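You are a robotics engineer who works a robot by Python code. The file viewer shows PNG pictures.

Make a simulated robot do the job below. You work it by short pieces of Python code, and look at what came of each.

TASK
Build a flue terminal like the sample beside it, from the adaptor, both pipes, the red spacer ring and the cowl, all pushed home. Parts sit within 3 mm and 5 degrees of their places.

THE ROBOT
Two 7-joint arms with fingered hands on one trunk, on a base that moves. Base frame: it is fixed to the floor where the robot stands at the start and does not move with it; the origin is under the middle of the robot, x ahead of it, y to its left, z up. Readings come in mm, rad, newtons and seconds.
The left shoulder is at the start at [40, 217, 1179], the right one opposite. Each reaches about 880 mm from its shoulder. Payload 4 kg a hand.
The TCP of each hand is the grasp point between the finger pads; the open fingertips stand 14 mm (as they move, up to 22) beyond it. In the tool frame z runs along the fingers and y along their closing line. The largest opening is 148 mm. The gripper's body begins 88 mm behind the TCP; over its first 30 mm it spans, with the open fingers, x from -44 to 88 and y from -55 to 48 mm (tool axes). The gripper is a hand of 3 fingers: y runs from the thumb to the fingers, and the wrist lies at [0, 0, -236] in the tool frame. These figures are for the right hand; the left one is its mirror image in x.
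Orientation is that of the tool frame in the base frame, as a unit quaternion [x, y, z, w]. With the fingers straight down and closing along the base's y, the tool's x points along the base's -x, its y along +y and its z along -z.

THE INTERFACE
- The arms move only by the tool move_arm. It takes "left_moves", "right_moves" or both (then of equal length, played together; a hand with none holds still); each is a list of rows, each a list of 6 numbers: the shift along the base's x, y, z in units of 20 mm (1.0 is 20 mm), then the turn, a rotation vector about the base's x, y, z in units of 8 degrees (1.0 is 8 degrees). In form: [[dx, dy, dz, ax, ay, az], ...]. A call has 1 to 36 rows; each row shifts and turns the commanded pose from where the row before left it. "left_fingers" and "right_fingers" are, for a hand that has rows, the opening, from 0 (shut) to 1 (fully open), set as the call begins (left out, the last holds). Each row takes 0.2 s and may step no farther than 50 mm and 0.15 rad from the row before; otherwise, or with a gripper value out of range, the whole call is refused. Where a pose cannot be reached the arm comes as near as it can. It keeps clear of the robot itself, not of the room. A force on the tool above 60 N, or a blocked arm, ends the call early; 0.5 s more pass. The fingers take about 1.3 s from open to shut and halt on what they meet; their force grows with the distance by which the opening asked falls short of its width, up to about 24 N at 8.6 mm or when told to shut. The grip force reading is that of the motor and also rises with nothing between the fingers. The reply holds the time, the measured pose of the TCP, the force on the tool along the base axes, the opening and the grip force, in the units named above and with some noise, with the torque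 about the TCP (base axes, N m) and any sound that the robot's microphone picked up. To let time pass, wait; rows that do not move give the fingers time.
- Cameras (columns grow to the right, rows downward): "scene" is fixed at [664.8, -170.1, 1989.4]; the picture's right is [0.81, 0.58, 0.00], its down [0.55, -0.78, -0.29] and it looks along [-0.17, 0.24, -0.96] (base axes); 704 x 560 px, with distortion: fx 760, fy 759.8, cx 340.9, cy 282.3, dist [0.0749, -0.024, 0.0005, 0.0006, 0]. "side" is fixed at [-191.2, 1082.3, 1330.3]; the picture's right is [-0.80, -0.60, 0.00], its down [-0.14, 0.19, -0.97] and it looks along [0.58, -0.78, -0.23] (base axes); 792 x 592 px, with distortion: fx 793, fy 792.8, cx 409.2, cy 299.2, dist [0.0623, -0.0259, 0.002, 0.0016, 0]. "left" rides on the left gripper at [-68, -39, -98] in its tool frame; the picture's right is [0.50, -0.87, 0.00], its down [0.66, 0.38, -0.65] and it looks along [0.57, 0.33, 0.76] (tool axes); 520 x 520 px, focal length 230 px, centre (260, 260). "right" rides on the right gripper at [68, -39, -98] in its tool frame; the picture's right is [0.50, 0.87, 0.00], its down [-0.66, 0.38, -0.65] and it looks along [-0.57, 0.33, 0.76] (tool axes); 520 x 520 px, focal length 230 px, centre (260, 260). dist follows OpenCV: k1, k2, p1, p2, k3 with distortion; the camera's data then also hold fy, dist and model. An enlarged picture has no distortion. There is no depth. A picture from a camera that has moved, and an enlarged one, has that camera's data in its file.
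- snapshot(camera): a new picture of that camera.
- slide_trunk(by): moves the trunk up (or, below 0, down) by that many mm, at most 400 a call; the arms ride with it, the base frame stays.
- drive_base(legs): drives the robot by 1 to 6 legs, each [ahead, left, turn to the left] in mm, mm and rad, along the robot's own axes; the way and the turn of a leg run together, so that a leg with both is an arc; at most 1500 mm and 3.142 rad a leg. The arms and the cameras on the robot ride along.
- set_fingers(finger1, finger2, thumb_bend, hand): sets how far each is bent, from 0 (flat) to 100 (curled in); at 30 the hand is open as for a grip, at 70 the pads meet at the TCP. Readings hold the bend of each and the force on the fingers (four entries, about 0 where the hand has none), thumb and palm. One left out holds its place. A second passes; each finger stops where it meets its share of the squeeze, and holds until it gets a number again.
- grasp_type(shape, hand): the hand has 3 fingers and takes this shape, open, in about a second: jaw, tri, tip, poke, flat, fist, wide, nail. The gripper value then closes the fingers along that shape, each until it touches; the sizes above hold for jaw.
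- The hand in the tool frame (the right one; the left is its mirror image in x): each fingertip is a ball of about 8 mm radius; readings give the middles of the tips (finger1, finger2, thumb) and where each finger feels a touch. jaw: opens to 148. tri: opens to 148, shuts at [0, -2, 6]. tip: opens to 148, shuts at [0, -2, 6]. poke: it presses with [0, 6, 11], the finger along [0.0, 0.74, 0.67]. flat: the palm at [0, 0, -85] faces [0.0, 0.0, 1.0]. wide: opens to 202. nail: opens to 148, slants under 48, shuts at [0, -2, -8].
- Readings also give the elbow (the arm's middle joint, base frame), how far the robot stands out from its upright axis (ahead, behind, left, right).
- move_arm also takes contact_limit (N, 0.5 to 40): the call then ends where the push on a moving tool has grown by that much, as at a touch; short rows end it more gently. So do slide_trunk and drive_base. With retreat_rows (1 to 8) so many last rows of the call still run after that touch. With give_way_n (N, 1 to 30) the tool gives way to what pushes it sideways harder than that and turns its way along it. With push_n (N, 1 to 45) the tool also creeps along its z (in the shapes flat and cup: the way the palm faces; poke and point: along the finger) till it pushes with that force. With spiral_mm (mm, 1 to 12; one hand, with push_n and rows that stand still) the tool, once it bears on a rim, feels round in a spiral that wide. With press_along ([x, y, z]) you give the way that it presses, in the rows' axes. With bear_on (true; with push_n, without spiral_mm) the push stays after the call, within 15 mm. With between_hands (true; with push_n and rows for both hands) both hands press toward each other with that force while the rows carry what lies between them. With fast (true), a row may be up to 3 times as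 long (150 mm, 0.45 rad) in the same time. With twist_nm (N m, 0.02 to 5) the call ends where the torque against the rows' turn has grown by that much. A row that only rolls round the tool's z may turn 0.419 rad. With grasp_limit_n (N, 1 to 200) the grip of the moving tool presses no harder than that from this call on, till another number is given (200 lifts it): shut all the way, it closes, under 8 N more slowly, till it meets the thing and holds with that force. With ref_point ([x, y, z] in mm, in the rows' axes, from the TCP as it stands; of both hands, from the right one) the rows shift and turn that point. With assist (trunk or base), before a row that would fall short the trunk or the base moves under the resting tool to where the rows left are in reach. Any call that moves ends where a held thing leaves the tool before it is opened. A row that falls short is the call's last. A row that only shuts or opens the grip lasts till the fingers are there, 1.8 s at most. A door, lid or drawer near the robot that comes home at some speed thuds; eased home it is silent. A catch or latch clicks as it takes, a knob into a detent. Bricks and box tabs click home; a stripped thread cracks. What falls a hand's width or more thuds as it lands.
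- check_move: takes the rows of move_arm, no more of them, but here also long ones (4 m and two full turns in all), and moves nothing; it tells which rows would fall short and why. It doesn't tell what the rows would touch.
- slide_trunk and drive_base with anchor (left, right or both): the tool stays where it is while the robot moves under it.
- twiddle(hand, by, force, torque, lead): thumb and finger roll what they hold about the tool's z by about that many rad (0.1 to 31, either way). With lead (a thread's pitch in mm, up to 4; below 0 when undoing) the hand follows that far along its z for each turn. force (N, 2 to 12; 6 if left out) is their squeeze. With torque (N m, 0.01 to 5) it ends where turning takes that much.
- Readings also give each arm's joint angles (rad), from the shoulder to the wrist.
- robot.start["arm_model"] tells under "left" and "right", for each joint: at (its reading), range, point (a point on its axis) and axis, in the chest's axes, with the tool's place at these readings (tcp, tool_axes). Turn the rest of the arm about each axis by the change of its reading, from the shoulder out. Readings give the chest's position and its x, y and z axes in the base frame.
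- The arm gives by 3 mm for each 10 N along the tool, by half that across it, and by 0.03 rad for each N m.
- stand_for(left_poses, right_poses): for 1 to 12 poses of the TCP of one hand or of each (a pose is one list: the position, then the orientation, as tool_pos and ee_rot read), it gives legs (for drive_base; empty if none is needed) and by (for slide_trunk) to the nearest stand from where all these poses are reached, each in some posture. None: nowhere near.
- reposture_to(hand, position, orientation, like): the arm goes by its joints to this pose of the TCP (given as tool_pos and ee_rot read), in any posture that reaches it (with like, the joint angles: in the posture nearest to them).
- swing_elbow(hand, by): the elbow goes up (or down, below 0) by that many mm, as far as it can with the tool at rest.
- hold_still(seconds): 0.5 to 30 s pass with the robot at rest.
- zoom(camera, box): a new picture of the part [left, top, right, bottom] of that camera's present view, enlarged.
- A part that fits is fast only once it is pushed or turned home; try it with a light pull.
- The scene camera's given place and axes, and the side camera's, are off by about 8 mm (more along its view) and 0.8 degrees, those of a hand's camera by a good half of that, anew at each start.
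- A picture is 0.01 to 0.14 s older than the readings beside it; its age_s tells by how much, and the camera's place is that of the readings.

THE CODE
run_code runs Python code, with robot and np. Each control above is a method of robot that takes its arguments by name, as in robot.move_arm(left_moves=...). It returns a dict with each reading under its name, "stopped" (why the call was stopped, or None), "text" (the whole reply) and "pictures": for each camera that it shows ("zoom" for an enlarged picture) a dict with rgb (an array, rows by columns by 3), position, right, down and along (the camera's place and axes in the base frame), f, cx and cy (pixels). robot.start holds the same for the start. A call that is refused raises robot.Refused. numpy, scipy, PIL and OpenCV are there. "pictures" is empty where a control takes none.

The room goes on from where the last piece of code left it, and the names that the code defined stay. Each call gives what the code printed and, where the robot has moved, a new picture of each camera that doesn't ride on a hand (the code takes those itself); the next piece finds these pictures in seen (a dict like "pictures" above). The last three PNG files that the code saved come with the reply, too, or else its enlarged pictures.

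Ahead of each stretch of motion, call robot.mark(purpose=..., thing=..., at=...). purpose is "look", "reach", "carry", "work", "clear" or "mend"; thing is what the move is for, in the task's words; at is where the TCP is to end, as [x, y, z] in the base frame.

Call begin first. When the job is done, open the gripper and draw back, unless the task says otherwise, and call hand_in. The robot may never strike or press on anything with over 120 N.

Request:
begin()

```text
The code runs in /workdir/runs/start0.
time: 0.0
left_tool_pos: [425.0, 291.3, 1168.2]
left_ee_rot: [0.0, 1.0, 0.0, -0.001]
left_ft_force: [0.1, -0.1, -0.1]
left_moment: [-0.03, -0.03, -0.02]
left_finger_gap: 147.6
left_finger_force: 0.1
left_shape: jaw
left_bend: [30.0, 30.0, 30.0]
left_finger forces: [0.0, 0.0, 0.0, 0.1, 0.0, 0.1]
left_fingertips: [[-71.5, 41.4, 6.5], [70.8, 41.5, 6.1], [0.3, -82.3, 6.8]]
left_joint angles: [2.136, 0.918, -1.614, 1.808, -2.039, 2.395, -1.527]
left_elbow: [250.7, 490.2, 1309.0]
right_tool_pos: [378.9, -410.4, 1206.7]
right_ee_rot: [0.001, 1.0, 0.0, 0.0]
right_ft_force: [0.1, 1.0, 0.5]
right_moment: [-0.02, 0.01, -0.02]
right_finger_gap: 148.2
right_finger_force: 0.1
right_shape: jaw
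right_bend: [30.0, 30.0, 30.0]
right_finger forces: [0.0, 0.1, 0.0, 0.0, 0.0, 0.0]
right_fingertips: [[71.0, 41.0, 5.1], [-71.5, 41.6, 5.6], [0.1, -82.5, 6.4]]
right_joint angles: [-0.138, 2.323, 0.302, 1.723, -1.422, 1.88, 1.288]
right_elbow: [100.4, -478.7, 1427.1]
trunk travel left (down, up): [-350.0, 156.0]
robot x, y, heading: [-3.9, 2.5, -0.007]
stands out: [521.0, 276.0, 557.0, 555.0]
chest position: [3.0, -0.6, 1179.0]
chest axes: [[1.0, 0.0, -0.0034], [0.0, 1.0, 0.0002], [0.0034, -0.0002, 1.0]]
at 0 s; pictures: scene, side
```

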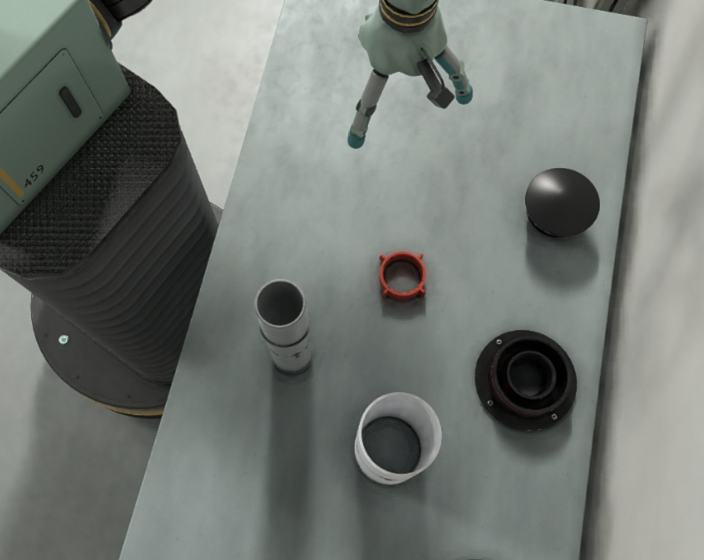

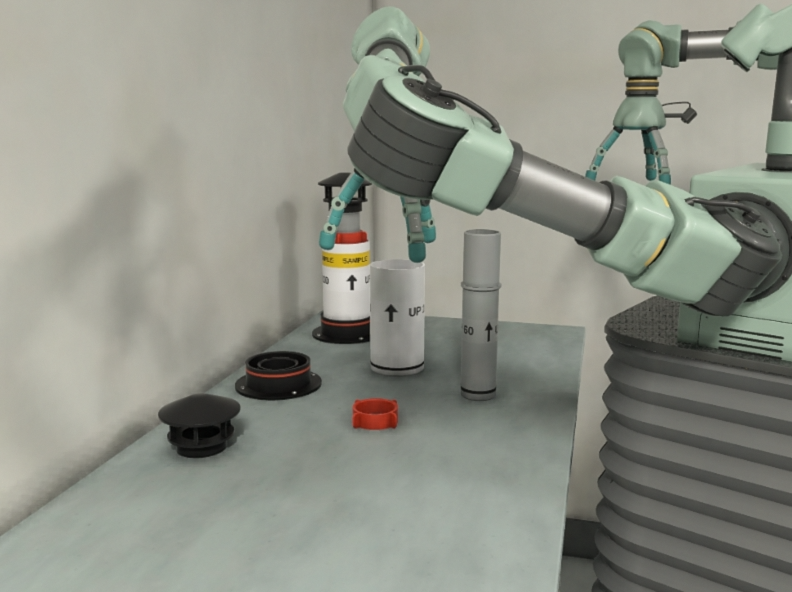

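```python
import numpy as np, cv2
from PIL import Image
print(robot.start.keys())
for k,v in robot.start['pictures'].items():
    print(k,{a:(b if a!='rgb' else b.shape) for a,b in v.items()})
print(robot.start['arm_model'])
def save(p,name):
    Image.fromarray(p['rgb']).save(name)
z=robot.zoom(camera='side',box=[280,160,440,360]); print(z['text']); 
Z={}
Z['sample']=z['pictures']['zoom']; print({a:(b if a!='rgb' else b.shape) for a,b in Z['sample'].items()})
save(Z['sample'],'a.png')
Z['pipes']=robot.zoom(camera='side',box=[340,220,540,440])['pictures']['zoom'];save(Z['pipes'],'b.png')
Z['cowl']=robot.zoom(camera='side',box=[150,335,330,470])['pictures']['zoom'];save(Z['cowl'],'c.png')
```

```text
dict_keys(['stopped', 'text', 'time', 'left_tool_pos', 'left_ee_rot', 'left_ft_force', 'left_moment', 'left_finger_gap', 'left_finger_force', 'left_shape', 'left_bend', 'left_finger forces', 'left_fingertips', 'left_joint angles', 'left_elbow', 'right_tool_pos', 'right_ee_rot', 'right_ft_force', 'right_moment', 'right_finger_gap', 'right_finger_force', 'right_shape', 'right_bend', 'right_finger forces', 'right_fingertips', 'right_joint angles', 'right_elbow', 'trunk travel left (down, up)', 'robot x, y, heading', 'stands out', 'chest position', 'chest axes', 'pictures', 'arm_model'])
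scene {'position': array([ 664.8, -170.1, 1989.4]), 'right': array([0.8142, 0.5806, 0.    ]), 'down': array([ 0.5549, -0.778 , -0.2946]), 'along': array([-0.171 ,  0.2398, -0.9556]), 'f': 760.0, 'cx': 340.9, 'cy': 282.3, 'fy': 759.8, 'dist': array([ 0.0749, -0.024 ,  0.0005,  0.0006,  0.    ]), 'model': 'radial', 'age_s': 0.032, 'rgb': (560, 704, 3)}
right {'position': array([ 312.4, -451.7, 1304. ]), 'right': array([-0.4988,  0.8667,  0.0011]), 'down': array([0.6563, 0.3769, 0.6537]), 'along': array([ 0.5662,  0.3268, -0.7568]), 'f': 229.6, 'cx': 260.0, 'cy': 260.0, 'age_s': 0.033, 'rgb': (520, 520, 3)}
left {'position': array([ 493.7,  251.3, 1265.2]), 'right': array([-0.4999, -0.8661,  0.0014]), 'down': array([-0.6544,  0.3788,  0.6544]), 'along': array([-0.5673,  0.3262, -0.7562]), 'f': 229.6, 'cx': 260.0, 'cy': 260.0, 'age_s': 0.026, 'rgb': (520, 520, 3)}
side {'position': array([-191.2, 1082.3, 1330.3]), 'right': array([-0.8013, -0.5982,  0.    ]), 'down': array([-0.1403,  0.1879, -0.9721]), 'along': array([ 0.5815, -0.779 , -0.2345]), 'f': 793.0, 'cx': 409.2, 'cy': 299.2, 'fy': 792.8, 'dist': array([ 0.0623, -0.0259,  0.002 ,  0.0016,  0.    ]), 'model': 'radial', 'age_s': 0.036, 'rgb': (592, 792, 3)}
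{'left': {'at': [2.13576, 0.91839, -1.61408, 1.80746, -2.03802, 2.39459, -1.52681], 'range': [[-1.15192, 2.96706], [-0.40143, 2.56563], [-2.56563, 2.56563], [0.03491, 2.51327], [-2.86234, 2.86234], [-2.86234, 2.86234], [-3.00197, 3.00197]], 'point': [[36.0, 146.7, 0.9], [36.0, 216.8, 0.9], [92.1, 303.9, 36.7], [243.7, 488.9, 131.9], [312.7, 438.8, 171.2], [417.1, 292.3, 228.5], [417.5, 292.3, 173.5]], 'axis': [[0.0, -1.0, 0.0002], [-0.5383, 0.0002, 0.8428], [-0.5116, -0.7947, -0.3266], [0.5088, 0.0261, -0.8605], [-0.5531, 0.7759, -0.3035], [0.035, 0.8652, 0.5002], [-0.0059, 0.0002, 1.0]], 'slides': [False, False, False, False, False, False, False], 'tcp': [418.5, 292.2, -7.2], 'tool_axes': [[-1.0, -0.0001, -0.0059], [-0.0001, 1.0, -0.0002], [0.0059, -0.0002, -1.0]]}, 'right': {'at': [-0.13823, 2.32216, 0.30194, 1.72194, -1.42227, 1.87902, 1.28875], 'range': [[-1.15192, 2.96706], [-0.40143, 2.56563], [-2.56563, 2.56563], [0.03491, 2.51327], [-2.86234, 2.86234], [-2.86234, 2.86234], [-3.00197, 3.00197]], 'point': [[36.0, -146.1, 1.0], [36.0, -216.3, 1.0], [46.1, -296.3, 75.1], [98.8, -477.0, 250.7], [190.5, -470.2, 269.8], [370.0, -411.5, 266.8], [370.4, -411.5, 211.8]], 'axis': [[0.0, -1.0, 0.0002], [-0.9909, 0.0, 0.1345], [0.0918, -0.7306, 0.6766], [-0.2009, 0.6519, 0.7312], [0.9504, 0.3107, -0.0159], [0.2462, 0.8313, -0.4984], [0.0072, 0.0001, -1.0]], 'slides': [False, False, False, False, False, False, False], 'tcp': [371.7, -411.5, 31.1], 'tool_axes': [[-1.0, 0.002, -0.0072], [0.002, 1.0, 0.0001], [0.0072, 0.0001, -1.0]]}}
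2.94 times; it has an f, cx and cy of its own
{'position': array([-191.2, 1082.3, 1330.3]), 'right': array([-0.8013, -0.5982,  0.    ]), 'down': array([-0.1403,  0.1879, -0.9721]), 'along': array([ 0.5815, -0.779 , -0.2345]), 'f': 2330.7, 'cx': 540.5, 'cy': 408.9, 'age_s': 0.036, 'rgb': (588, 792, 3)}
at 0 s; pictures: a.png, b.png, c.png
```

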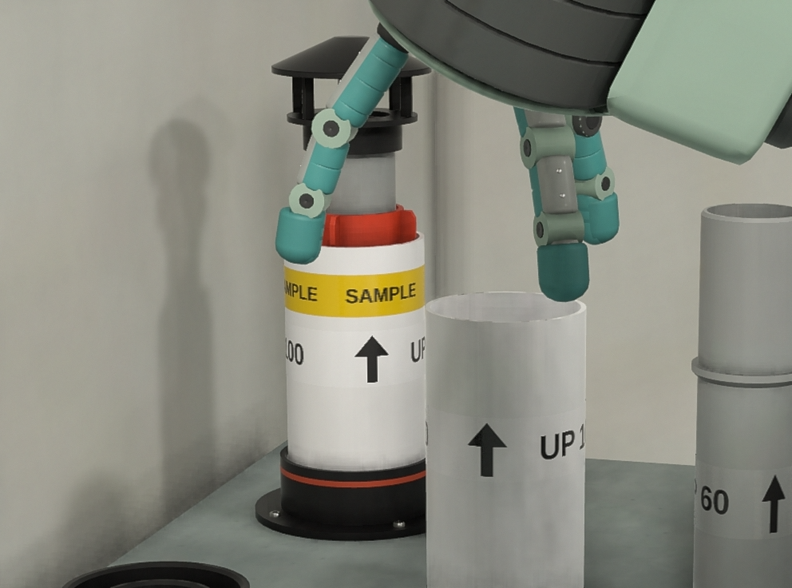

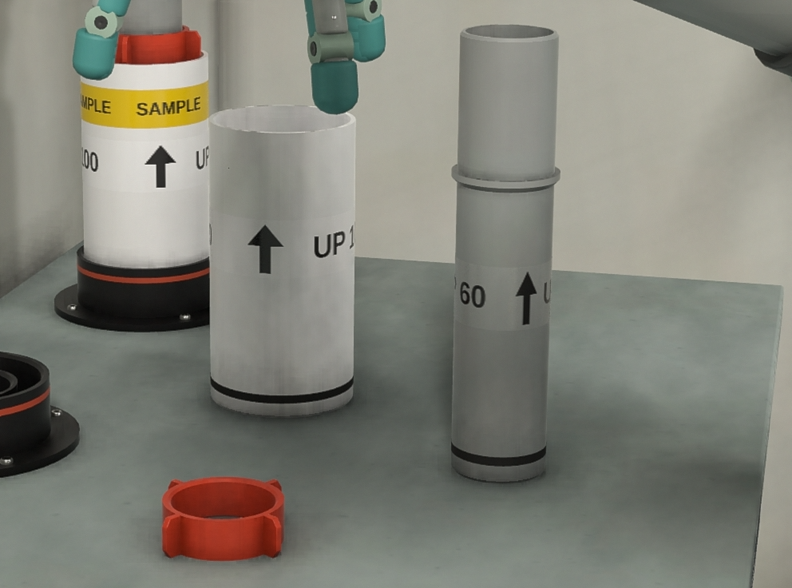

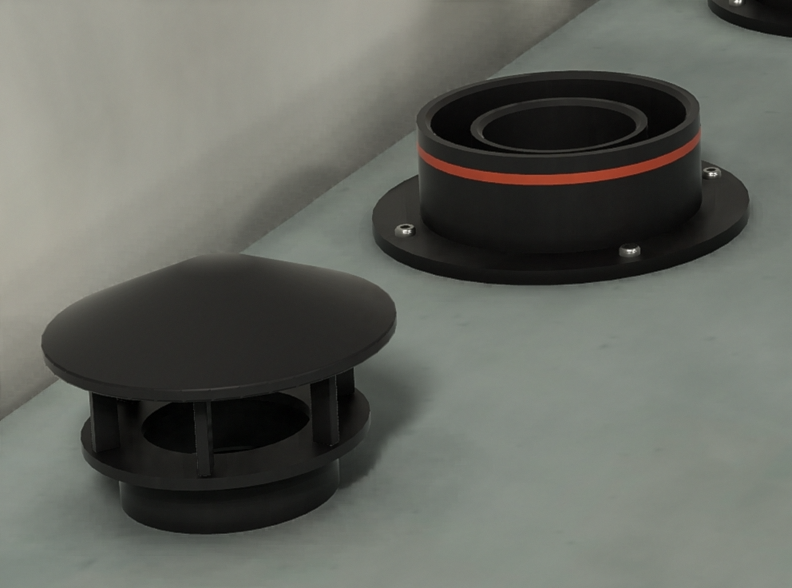

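```python
Z['s_ad']=robot.zoom(camera='scene',box=[460,320,600,440])['pictures']['zoom'];save(Z['s_ad'],'a.png')
Z['s_pipes']=robot.zoom(camera='scene',box=[230,230,470,500])['pictures']['zoom'];save(Z['s_pipes'],'b.png')
r=robot.start['pictures']
Image.fromarray(np.hstack([r['left']['rgb'],r['right']['rgb']])).resize((1560,780)).save('c.png')
```

```text
at 0 s; pictures: a.png, b.png, c.png
```

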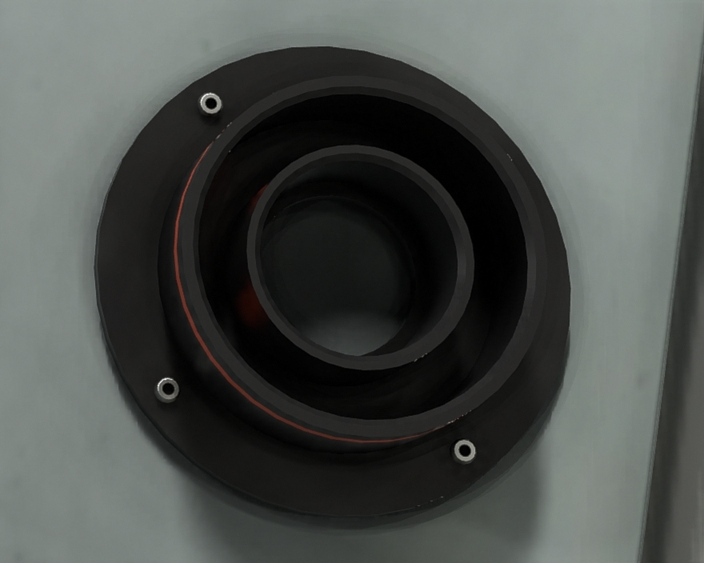

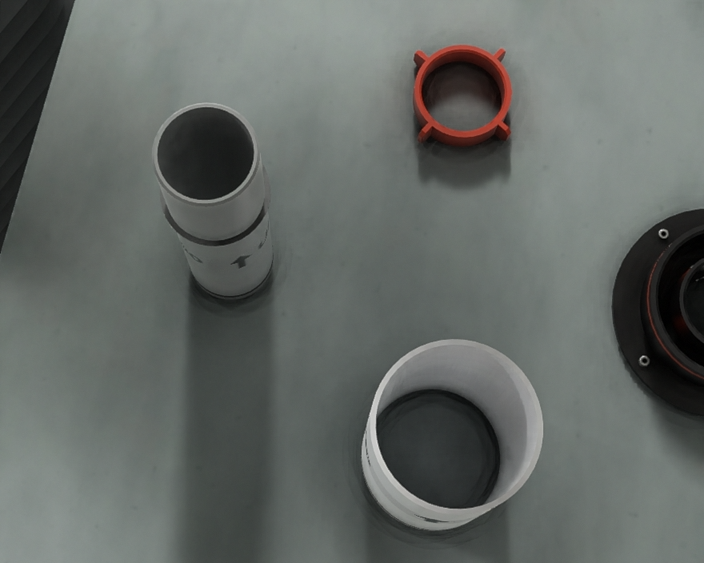

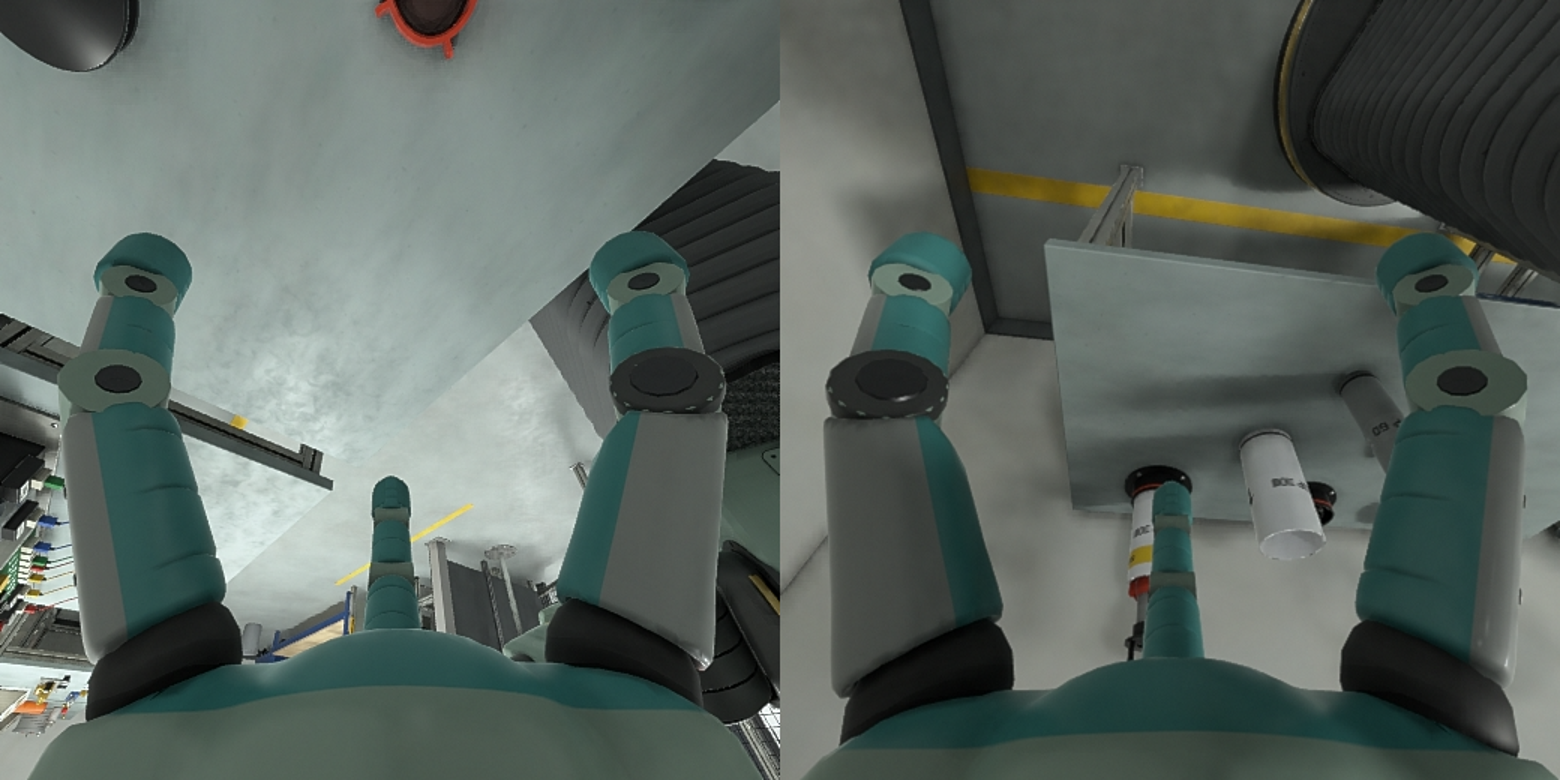

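```python
from scipy.spatial.transform import Rotation as Rot
from scipy.optimize import least_squares
np.set_printoptions(precision=2,suppress=True,linewidth=150)
def camR(c): 
    M=np.array([c['right'],c['down'],c['along']],float)
    u,s,vt=np.linalg.svd(M); return u@vt
def proj(c,P):
    P=np.atleast_2d(P).astype(float); q=(P-c['position'])@camR(c).T
    x=q[:,0]/q[:,2]; y=q[:,1]/q[:,2]
    if 'dist' in c and c['dist'] is not None:
        k1,k2,p1,p2,k3=c['dist']; r2=x*x+y*y; g=1+k1*r2+k2*r2**2+k3*r2**3
        x,y=x*g+2*p1*x*y+p2*(r2+2*x*x), y*g+p1*(r2+2*y*y)+2*p2*x*y
    return np.stack([c['f']*x+c['cx'],c.get('fy',c['f'])*y+c['cy']],1)
def ray(c,uv):
    uv=np.atleast_2d(uv).astype(float)
    if 'dist' in c and c['dist'] is not None:
        K=np.array([[c['f'],0,c['cx']],[0,c.get('fy',c['f']),c['cy']],[0,0,1]])
        n=cv2.undistortPoints(uv.reshape(-1,1,2),K,np.array(c['dist'])).reshape(-1,2)
    else: n=np.stack([(uv[:,0]-c['cx'])/c['f'],(uv[:,1]-c['cy'])/c['f']],1)
    d=np.c_[n,np.ones(len(n))]@camR(c); return d/np.linalg.norm(d,axis=1,keepdims=True)
def onz(c,uv,z):
    d=ray(c,uv); t=(z-c['position'][2])/d[:,2]; return c['position']+d*t[:,None]
def tri(*obs):
    A=np.zeros((3,3));b=np.zeros(3)
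    for c,uv in obs:
        d=ray(c,uv)[0];M=np.eye(3)-np.outer(d,d);A+=M;b+=M@c['position']
    P=np.linalg.solve(A,b)
    return P,[np.linalg.norm(np.cross(P-c['position'],ray(c,uv)[0])) for c,uv in obs]
S=robot.start['pictures']
print('ring top',tri((Z['s_pipes'],(463,91)),(Z['pipes'],(224,497))))
print('inner top',tri((Z['s_pipes'],(206,153)),(Z['pipes'],(509,32))))
print('inner bot',tri((Z['s_pipes'],(232,260)),(Z['pipes'],(499,466))))
print('outer top',tri((Z['s_pipes'],(456,425)),(Z['pipes'],(283,118))))
print('outer bot',tri((Z['s_pipes'],(433,459)),(Z['pipes'],(282,395))))
print('ad top',tri((Z['s_ad'],(360,255)),(Z['cowl'],(559,117))))
print('cowl top',tri((S['scene'],(563,200)),(Z['cowl'],(218,255))))
for h in ['left','right']:
    R=Rot.from_quat(robot.start[h+'_ee_rot']);T=np.array(robot.start[h+'_tool_pos'])
    tips=R.apply(robot.start[h+'_fingertips'])+T
    print(h,tips)
    for c in ['scene','side',h]: print(c,proj(S[c],tips).ravel())
```

```text
ring top (array([540.27, 179.36, 879.02]), [np.float64(6.309797674285376), np.float64(6.309797674285345)])
inner top (array([ 473.54,  -14.67, 1135.  ]), [np.float64(5.20344005502511), np.float64(5.203440055025149)])
inner bot (array([474.01, -17.26, 855.19]), [np.float64(6.511604144054283), np.float64(6.5116041440542585)])
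outer top (array([ 670.76,  -46.24, 1053.12]), [np.float64(5.438232596967091), np.float64(5.438232596967125)])
outer bot (array([672.38, -48.47, 853.99]), [np.float64(6.895532940649692), np.float64(6.8955329406494394)])
ad top (array([778.6 , 155.26, 897.42]), [np.float64(6.89502499121714), np.float64(6.895024991217238)])
cowl top (array([677.51, 400.74, 932.73]), [np.float64(9.67236290420731), np.float64(9.672362904207317)])
left [[ 496.49  332.7  1161.56]
 [ 354.19  332.8  1162.24]
 [ 424.69  209.   1161.4 ]]
scene [466.95  86.55 372.01  28.24 361.24 130.23]
side [329.65 242.42 418.74 253.7  430.46 235.72]
left [ 99.95 173.77 258.76 328.53 416.96 174.25]
right [[ 307.98 -369.26 1201.6 ]
 [ 450.48 -368.94 1201.1 ]
 [ 378.64 -492.9  1200.3 ]]
scene [ -70.9   474.1    38.47  561.99 -113.74  633.85]
side [667.29 179.54 593.14 176.18 653.51 173.95]
right [425.66 172.68 263.43 328.4  105.77 170.75]
at 0 s; pictures: none, as the robot has not moved
```

```python
def zoom(cam,box,name=None):
    p=robot.zoom(camera=cam,box=[float(b) for b in box])['pictures']['zoom']
    if name: save(p,name)
    return p
Z['ring_s']=zoom('scene',[363,245,443,309],'a.png')
Z['ring_d']=zoom('side',[335,385,415,445],'b.png')
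Z['samp_top']=zoom('side',[290,165,410,275],'c.png')
print(onz(S['scene'],[(284,0),(120,559),(643,18),(584,559)],853))
print(onz(S['side'],[(584,327),(560,590),(320,315),(0,540)],853))
```

```text
[[  80.37  477.91  853.  ]
 [ 445.02 -390.35  853.  ]
 [ 607.66  803.06  853.  ]
 [ 968.72  -16.08  853.  ]]
[[ 521.55 -525.1   853.  ]
 [ 118.22  412.51  853.  ]
 [1066.42 -248.94  853.  ]
 [ 671.02  700.09  853.  ]]
at 0 s; pictures: a.png, b.png, c.png
```

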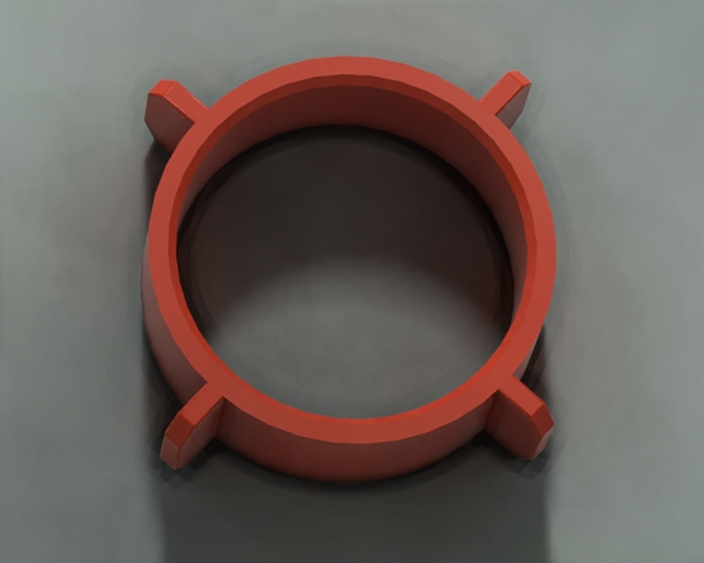

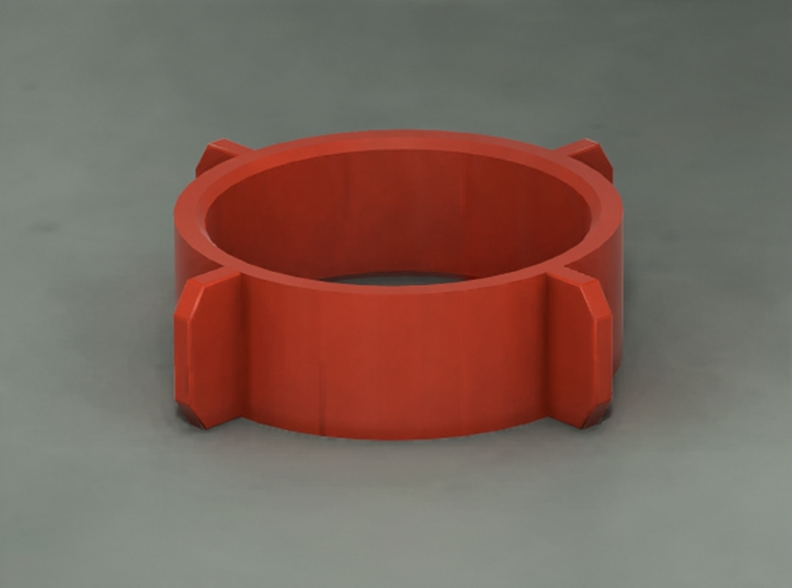

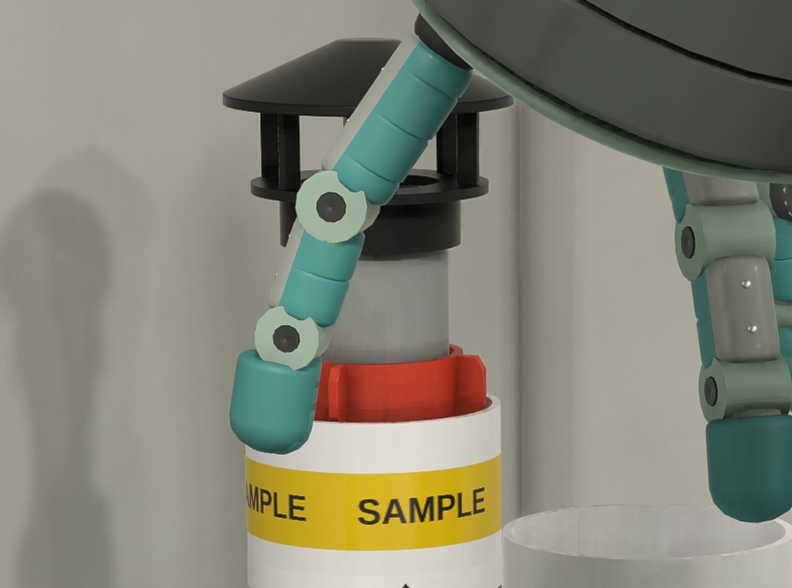

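```python
Z['tr_s']=zoom('scene',[0,40,300,440],'a.png')
Z['tr_d']=zoom('side',[540,250,792,592],'b.png')
q=[0,1,0,0]
for name,ps in dict(ad=[[778,155,1040]+q,[778,155,1350]+q],all=[[778,155,1040]+q,[778,155,1350]+q,[474,-15,1120]+q,[671,-46,1040]+q,[540,179,870]+q,[677,400,900]+q]).items():
    for h in ['left','right']:
        r=robot.stand_for(**{h+'_poses':ps}); print(name,h,r['text'])
```

```text
ad left legs: [[75.0, -75.0, 0.0], [0.0, 0.0, -1.047]]
by: 100.0
ad right legs: None
by: None
all left legs: None
by: None
all right legs: None
by: None
at 0 s; pictures: scene, side, a.png, b.png
```

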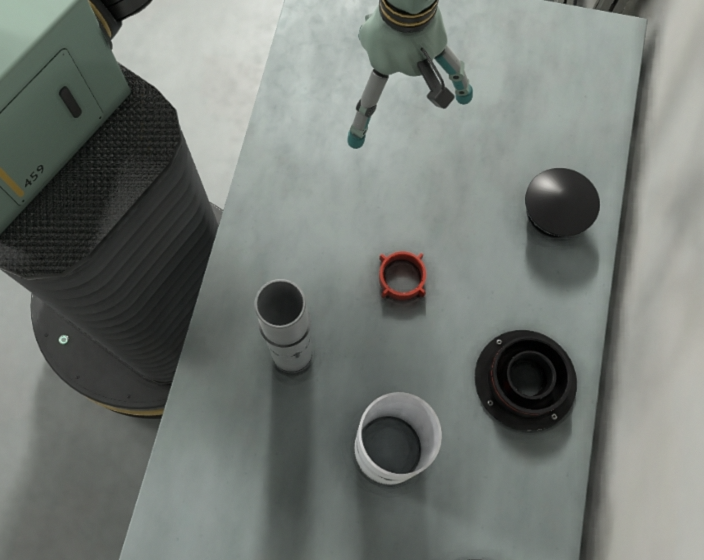

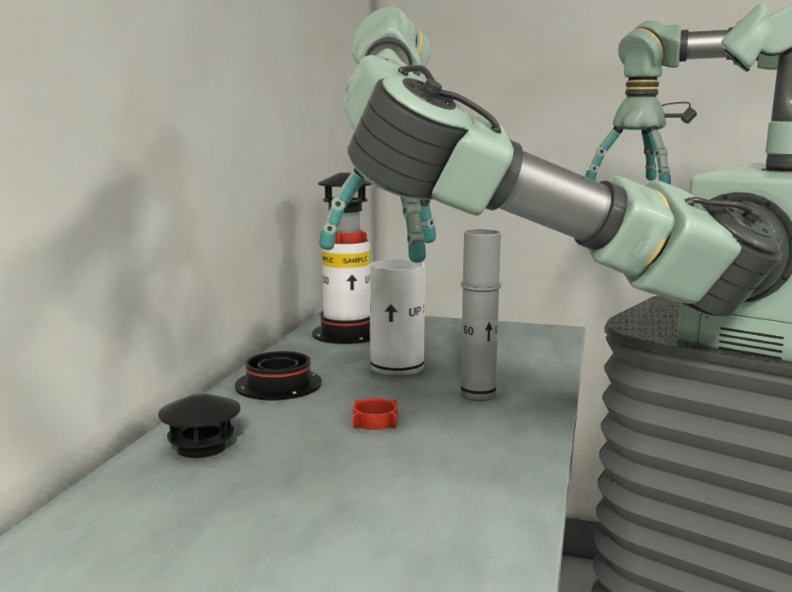

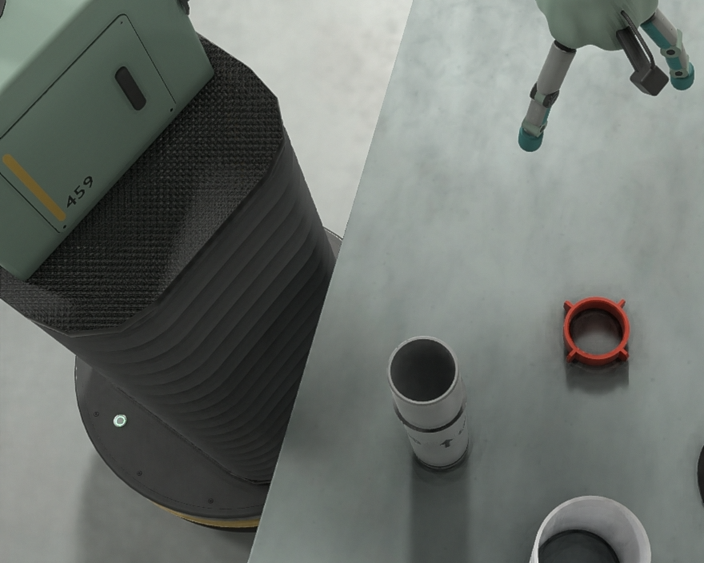

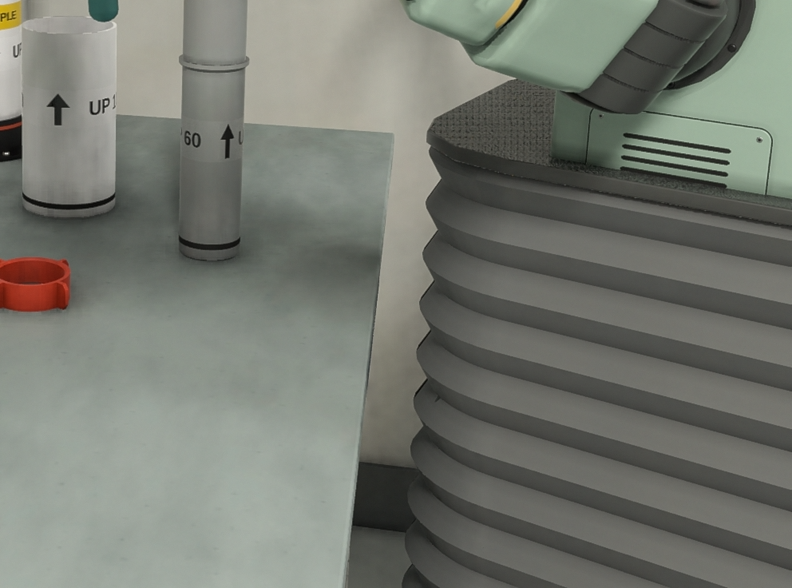

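```python
P,e=tri((Z['tr_s'],(214,73)),(Z['tr_d'],(553,163)));print(P,e)
z=P[2]
print(onz(Z['tr_s'],[(205,36),(250,65),(278,98),(282,125),(270,170),(170,290),(125,327),(85,335),(55,328),(0,300),(25,279)],z))
print(onz(Z['tr_d'],[(520,80),(435,118),(427,132),(440,145),(470,158),(540,173),(791,215)],z))
print(onz(Z['tr_s'],[(75,370),(85,430),(130,490),(200,520),(255,526),(335,233)],150))
print(onz(Z['tr_s'],[(412,0),(340,245),(248,562)],853))
```

```text
[ 103.15  124.21 1047.4 ] [np.float64(6.094647135038983), np.float64(6.094647135039039)]
[[  62.03  149.69 1047.4 ]
 [ 119.93  150.36 1047.4 ]
 [ 165.94  137.83 1047.4 ]
 [ 187.87  117.04 1047.4 ]
 [ 208.98   72.7  1047.4 ]
 [ 211.09  -76.56 1047.4 ]
 [ 201.1  -128.07 1047.4 ]
 [ 176.35 -155.19 1047.4 ]
 [ 149.34 -166.17 1047.4 ]
 [  89.24 -175.55 1047.4 ]
 [  93.83 -146.8  1047.4 ]]
[[ 215.1  -102.52 1047.4 ]
 [ 222.85   67.12 1047.4 ]
 [ 210.97  110.33 1047.4 ]
 [ 188.54  138.62 1047.4 ]
 [ 157.76  157.77 1047.4 ]
 [ 104.95  163.73 1047.4 ]
 [ -52.42  157.62 1047.4 ]]
[[-259.47 -199.9   150.  ]
 [-171.7  -270.71  150.  ]
 [ -37.93 -304.31  150.  ]
 [  93.13 -273.77  150.  ]
 [ 175.79 -227.28  150.  ]
 [ -46.46  274.37  150.  ]]
[[ 111.3   401.63  853.  ]
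 [ 239.12   96.21  853.  ]
 [ 380.46 -238.42  853.  ]]
at 0 s; pictures: none, as the robot has not moved
```

```python
nT=np.array([0.922,0.387]); sT=np.array([-0.387,0.922])
def ns(P): P=np.atleast_2d(P); return np.c_[P[:,:2]@nT,P[:,:2]@sT]
w=onz(S['right'],[((1000-780)/1.5,318/1.5),((935-780)/1.5,5/1.5),((1048-780)/1.5,320/1.5)],0);print(w,ns(w))
w=onz(S['right'],[((1045-780)/1.5,245/1.5),((1073-780)/1.5,508/1.5),((1380-780)/1.5,283/1.5)],853);print(w,ns(w))
w=onz(S['side'],[(566,553),(592,556)],0);print(w,ns(w))
AM=robot.start['arm_model']['left']
q0=np.array(AM['at']);PT=np.array(AM['point']);AX=np.array(AM['axis']);AX/=np.linalg.norm(AX,axis=1,keepdims=True);RG=np.array(AM['range'])
def rotm(a,t):
    K=np.array([[0,-a[2],a[1]],[a[2],0,-a[0]],[-a[1],a[0],0]]);return np.eye(3)+np.sin(t)*K+(1-np.cos(t))*K@K
def fk(q):
    R=np.eye(3);t=np.zeros(3);pts=[];axs=[]
    for i in range(7):
        pts.append(R@PT[i]+t);axs.append(R@AX[i])
        Ri=rotm(AX[i],q[i]-q0[i]); t=t+R@(PT[i]-Ri@PT[i]); R=R@Ri
    return R@np.array(AM['tcp'])+t, R@np.array(AM['tool_axes']).T, np.array(pts),np.array(axs)
print(np.linalg.norm(PT[3]-PT[1]),np.linalg.norm(PT[5]-PT[3]))
for e in [0.035,0.2,0.4,0.6,1,2,2.5]:
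    q=q0.copy();q[3]=e;p=fk(q)[2];print(e,np.linalg.norm(p[5]-p[1]))
for h in ['left','right']:
    Z['h'+h]=zoom(h,[0,0,520,520],h+'.png')
```

```text
[[ 1297.25  -714.01     0.  ]
 [  463.88 -1052.69     0.  ]
 [ 1205.34  -534.99     0.  ]] [[  919.74 -1160.35]
 [   20.31 -1150.11]
 [  904.28  -959.72]]
[[ 518.11 -515.68  853.  ]
 [1100.42 -272.53  853.  ]
 [ 339.72 -104.62  853.  ]] [[ 278.13 -675.97]
 [ 909.12 -677.13]
 [ 272.73 -227.93]]
[[  741.85  -969.43     0.  ]
 [  672.09 -1002.41     0.  ]] [[  308.82 -1180.91]
 [  231.74 -1184.33]]
366.5224413320417 279.37551789661165
0.035 644.006197512812
0.2 645.8892566658886
0.4 642.3898479197259
0.6 632.5916184610671
1 594.579353652827
2 404.6888460884824
2.5 272.6670959421805
at 0 s; pictures: left.png, right.png
```

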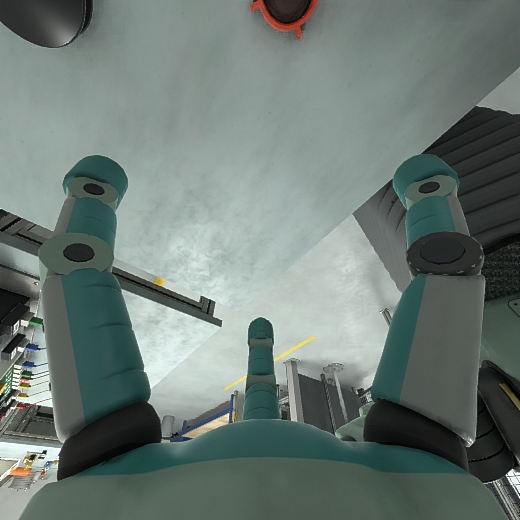

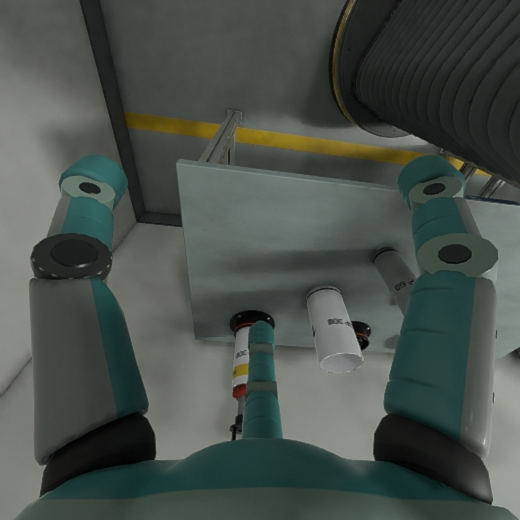

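```python
def zat(cam,P,half,name=None,c=None):
    c=c or robot.snapshot(camera=cam)['pictures'][cam]
    u,v=proj(c,P)[0]; H,W=c['rgb'].shape[:2]; hv=half*H/W
    u=np.clip(u,half,W-half);v=np.clip(v,hv,H-hv)
    return zoom(cam,[u-half,v-hv,u+half,v+hv],name)
def mont(ps,name,cols=2,scale=1):
    ims=[p['rgb'] if isinstance(p,dict) else p for p in ps]
    H=max(i.shape[0] for i in ims);W=max(i.shape[1] for i in ims);rows=(len(ims)+cols-1)//cols
    M=np.zeros((rows*H,cols*W,3),np.uint8)
    for k,i in enumerate(ims): M[k//cols*H:k//cols*H+i.shape[0],k%cols*W:k%cols*W+i.shape[1]]=i
    if scale!=1: M=cv2.resize(M,None,fx=scale,fy=scale,interpolation=cv2.INTER_AREA)
    Image.fromarray(M).save(name)
V={}
for nm,P in dict(itop=(474,-15,1135),ibot=(474,-17,870),ibead=(474,-16,1045),otop=(671,-46,1053),obot=(672,-48,870),ring=(540,179,870),ad=(778,155,880),cowl=(677,400,895)).items():
    V[nm,'side']=zat('side',P,66,c=S['side'])
for nm,P in dict(inner=(474,-15,1050),outer=(671,-46,980),ring=(540,179,870),ad=(778,155,880),cowl=(677,400,895)).items():
    V[nm,'scene']=zat('scene',P,70,c=S['scene'])
TIP={h:Rot.from_quat(robot.start[h+'_ee_rot']).apply(robot.start[h+'_fingertips'])+np.array(robot.start[h+'_tool_pos']) for h in ['left','right']}
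V['lt','scene']=zat('scene',TIP['left'].mean(0),90,c=S['scene'])
V['lt','side']=zat('side',TIP['left'].mean(0),76,c=S['side'])
V['rt','side']=zat('side',TIP['right'].mean(0),66,c=S['side'])
def marks(p,Ps,col=(255,0,0)):
    im=(p['rgb'] if 'ov' not in p else p['ov']).copy()
    for u,v in proj(p,Ps): cv2.drawMarker(im,(int(round(u)),int(round(v))),col,cv2.MARKER_CROSS,12,1)
    return im
Image.fromarray(marks(V['lt','scene'],TIP['left'])).save('a.png')
Image.fromarray(marks(V['lt','side'],TIP['left'])).save('b.png')
Image.fromarray(marks(V['rt','side'],TIP['right'])).save('c.png')
```

```text
at 0 s; pictures: a.png, b.png, c.png
```

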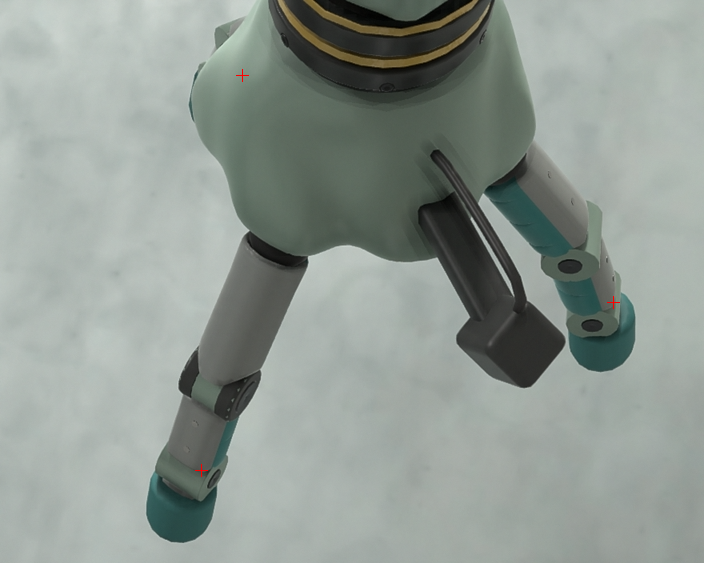

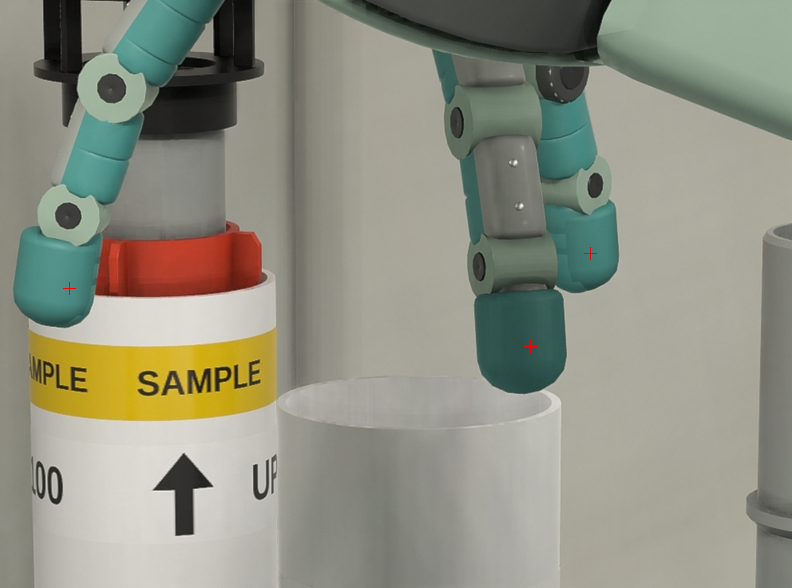

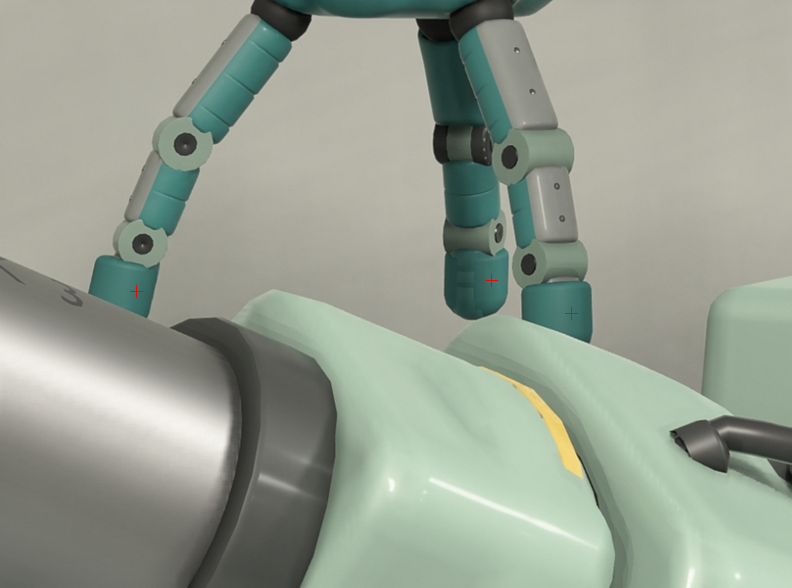

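```python
COR={'scene':np.zeros(6),'side':np.zeros(6),'left':np.zeros(6),'right':np.zeros(6)}
def cor(p,name,C=None):
    # correction in the camera's own axes: shift (mm), rotation (deg)
    d=(C or COR)[name]; R=camR(p); q=dict(p)
    q['position']=p['position']+R.T@d[:3]
    R2=Rot.from_rotvec(np.radians(d[3:])).as_matrix().T@R
    q['right'],q['down'],q['along']=R2
    return q
pts_known=[('side',V['lt','side'],TIP['left'][0],(56,291)),('side',V['lt','side'],TIP['left'][1],(521,353)),('side',V['lt','side'],TIP['left'][2],(580,258)),
('side',V['rt','side'],TIP['right'][0],(557,318)),('side',V['rt','side'],TIP['right'][1],(121,294)),('side',V['rt','side'],TIP['right'][2],(475,294)),
('scene',V['lt','scene'],TIP['left'][0],(602,341)),('scene',V['lt','scene'],TIP['left'][2],(179,511))]
pairs=[((Z['s_pipes'],(463,91)),(Z['pipes'],(224,497))),((Z['s_pipes'],(206,153)),(Z['pipes'],(509,32))),((Z['s_pipes'],(456,425)),(Z['pipes'],(283,118))),((Z['s_ad'],(360,255)),(Z['cowl'],(559,117))),
((Z['s_ad'],(210,103)),(Z['cowl'],(630,249))),((Z['s_ad'],(168,389)),(Z['cowl'],(712,172)))]
def res(x):
    C={'scene':x[:6],'side':x[6:12]};r=[x[:3]/6,x[3:6]/.6,x[6:9]/6,x[9:12]/.6]
    for n,p,P,uv in pts_known: r.append((proj(cor(p,n,C),P)[0]-uv)/3)
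    for k,(a,b) in enumerate(pairs):
        P=x[12+3*k:15+3*k]
        r.append((proj(cor(a[0],'scene',C),P)[0]-a[1])/2);r.append((proj(cor(b[0],'side',C),P)[0]-b[1])/2)
    return np.concatenate(r)
x0=np.r_[np.zeros(12),np.concatenate([tri(*p)[0] for p in pairs])]
s=least_squares(res,x0);print(s.x[:12]);print(s.x[12:].reshape(-1,3));print(s.fun)
COR['scene']=s.x[:6];COR['side']=s.x[6:12]
mont([V[k,'side'] for k in ['itop','ibead','ibot','otop']],'a.png');mont([V[k,'side'] for k in ['obot','ad','cowl','ring']],'b.png');mont([V[k,'scene'] for k in ['inner','outer','ad','cowl']],'c.png')
```

```text
[ 2.61 -5.21  7.58  0.49  0.23 -0.2  -2.4  -1.55  2.16 -0.01  0.3  -0.17]
[[ 532.9   190.7   886.3 ]
 [ 467.72   -3.08 1138.01]
 [ 662.87  -34.32 1057.41]
 [ 768.72  165.85  904.49]
 [ 707.57  190.25  870.1 ]
 [ 745.23  105.14  869.98]]
[ 0.44 -0.87  1.26  0.82  0.39 -0.33 -0.4  -0.26  0.36 -0.02  0.49 -0.28  0.3   0.08 -0.4  -0.41 -0.2  -0.01 -0.1   1.17  0.06  1.32  0.11 -2.2
 -1.44  0.37  1.19 -0.5   0.35 -0.02  0.28  0.03  0.35  0.03  0.38 -0.03 -0.26  0.01 -0.31 -0.03  0.26 -0.04  0.33  0.08 -0.    0.   -0.   -0.
 -0.27  0.03 -0.35 -0.07]
at 0 s; pictures: a.png, b.png, c.png
```

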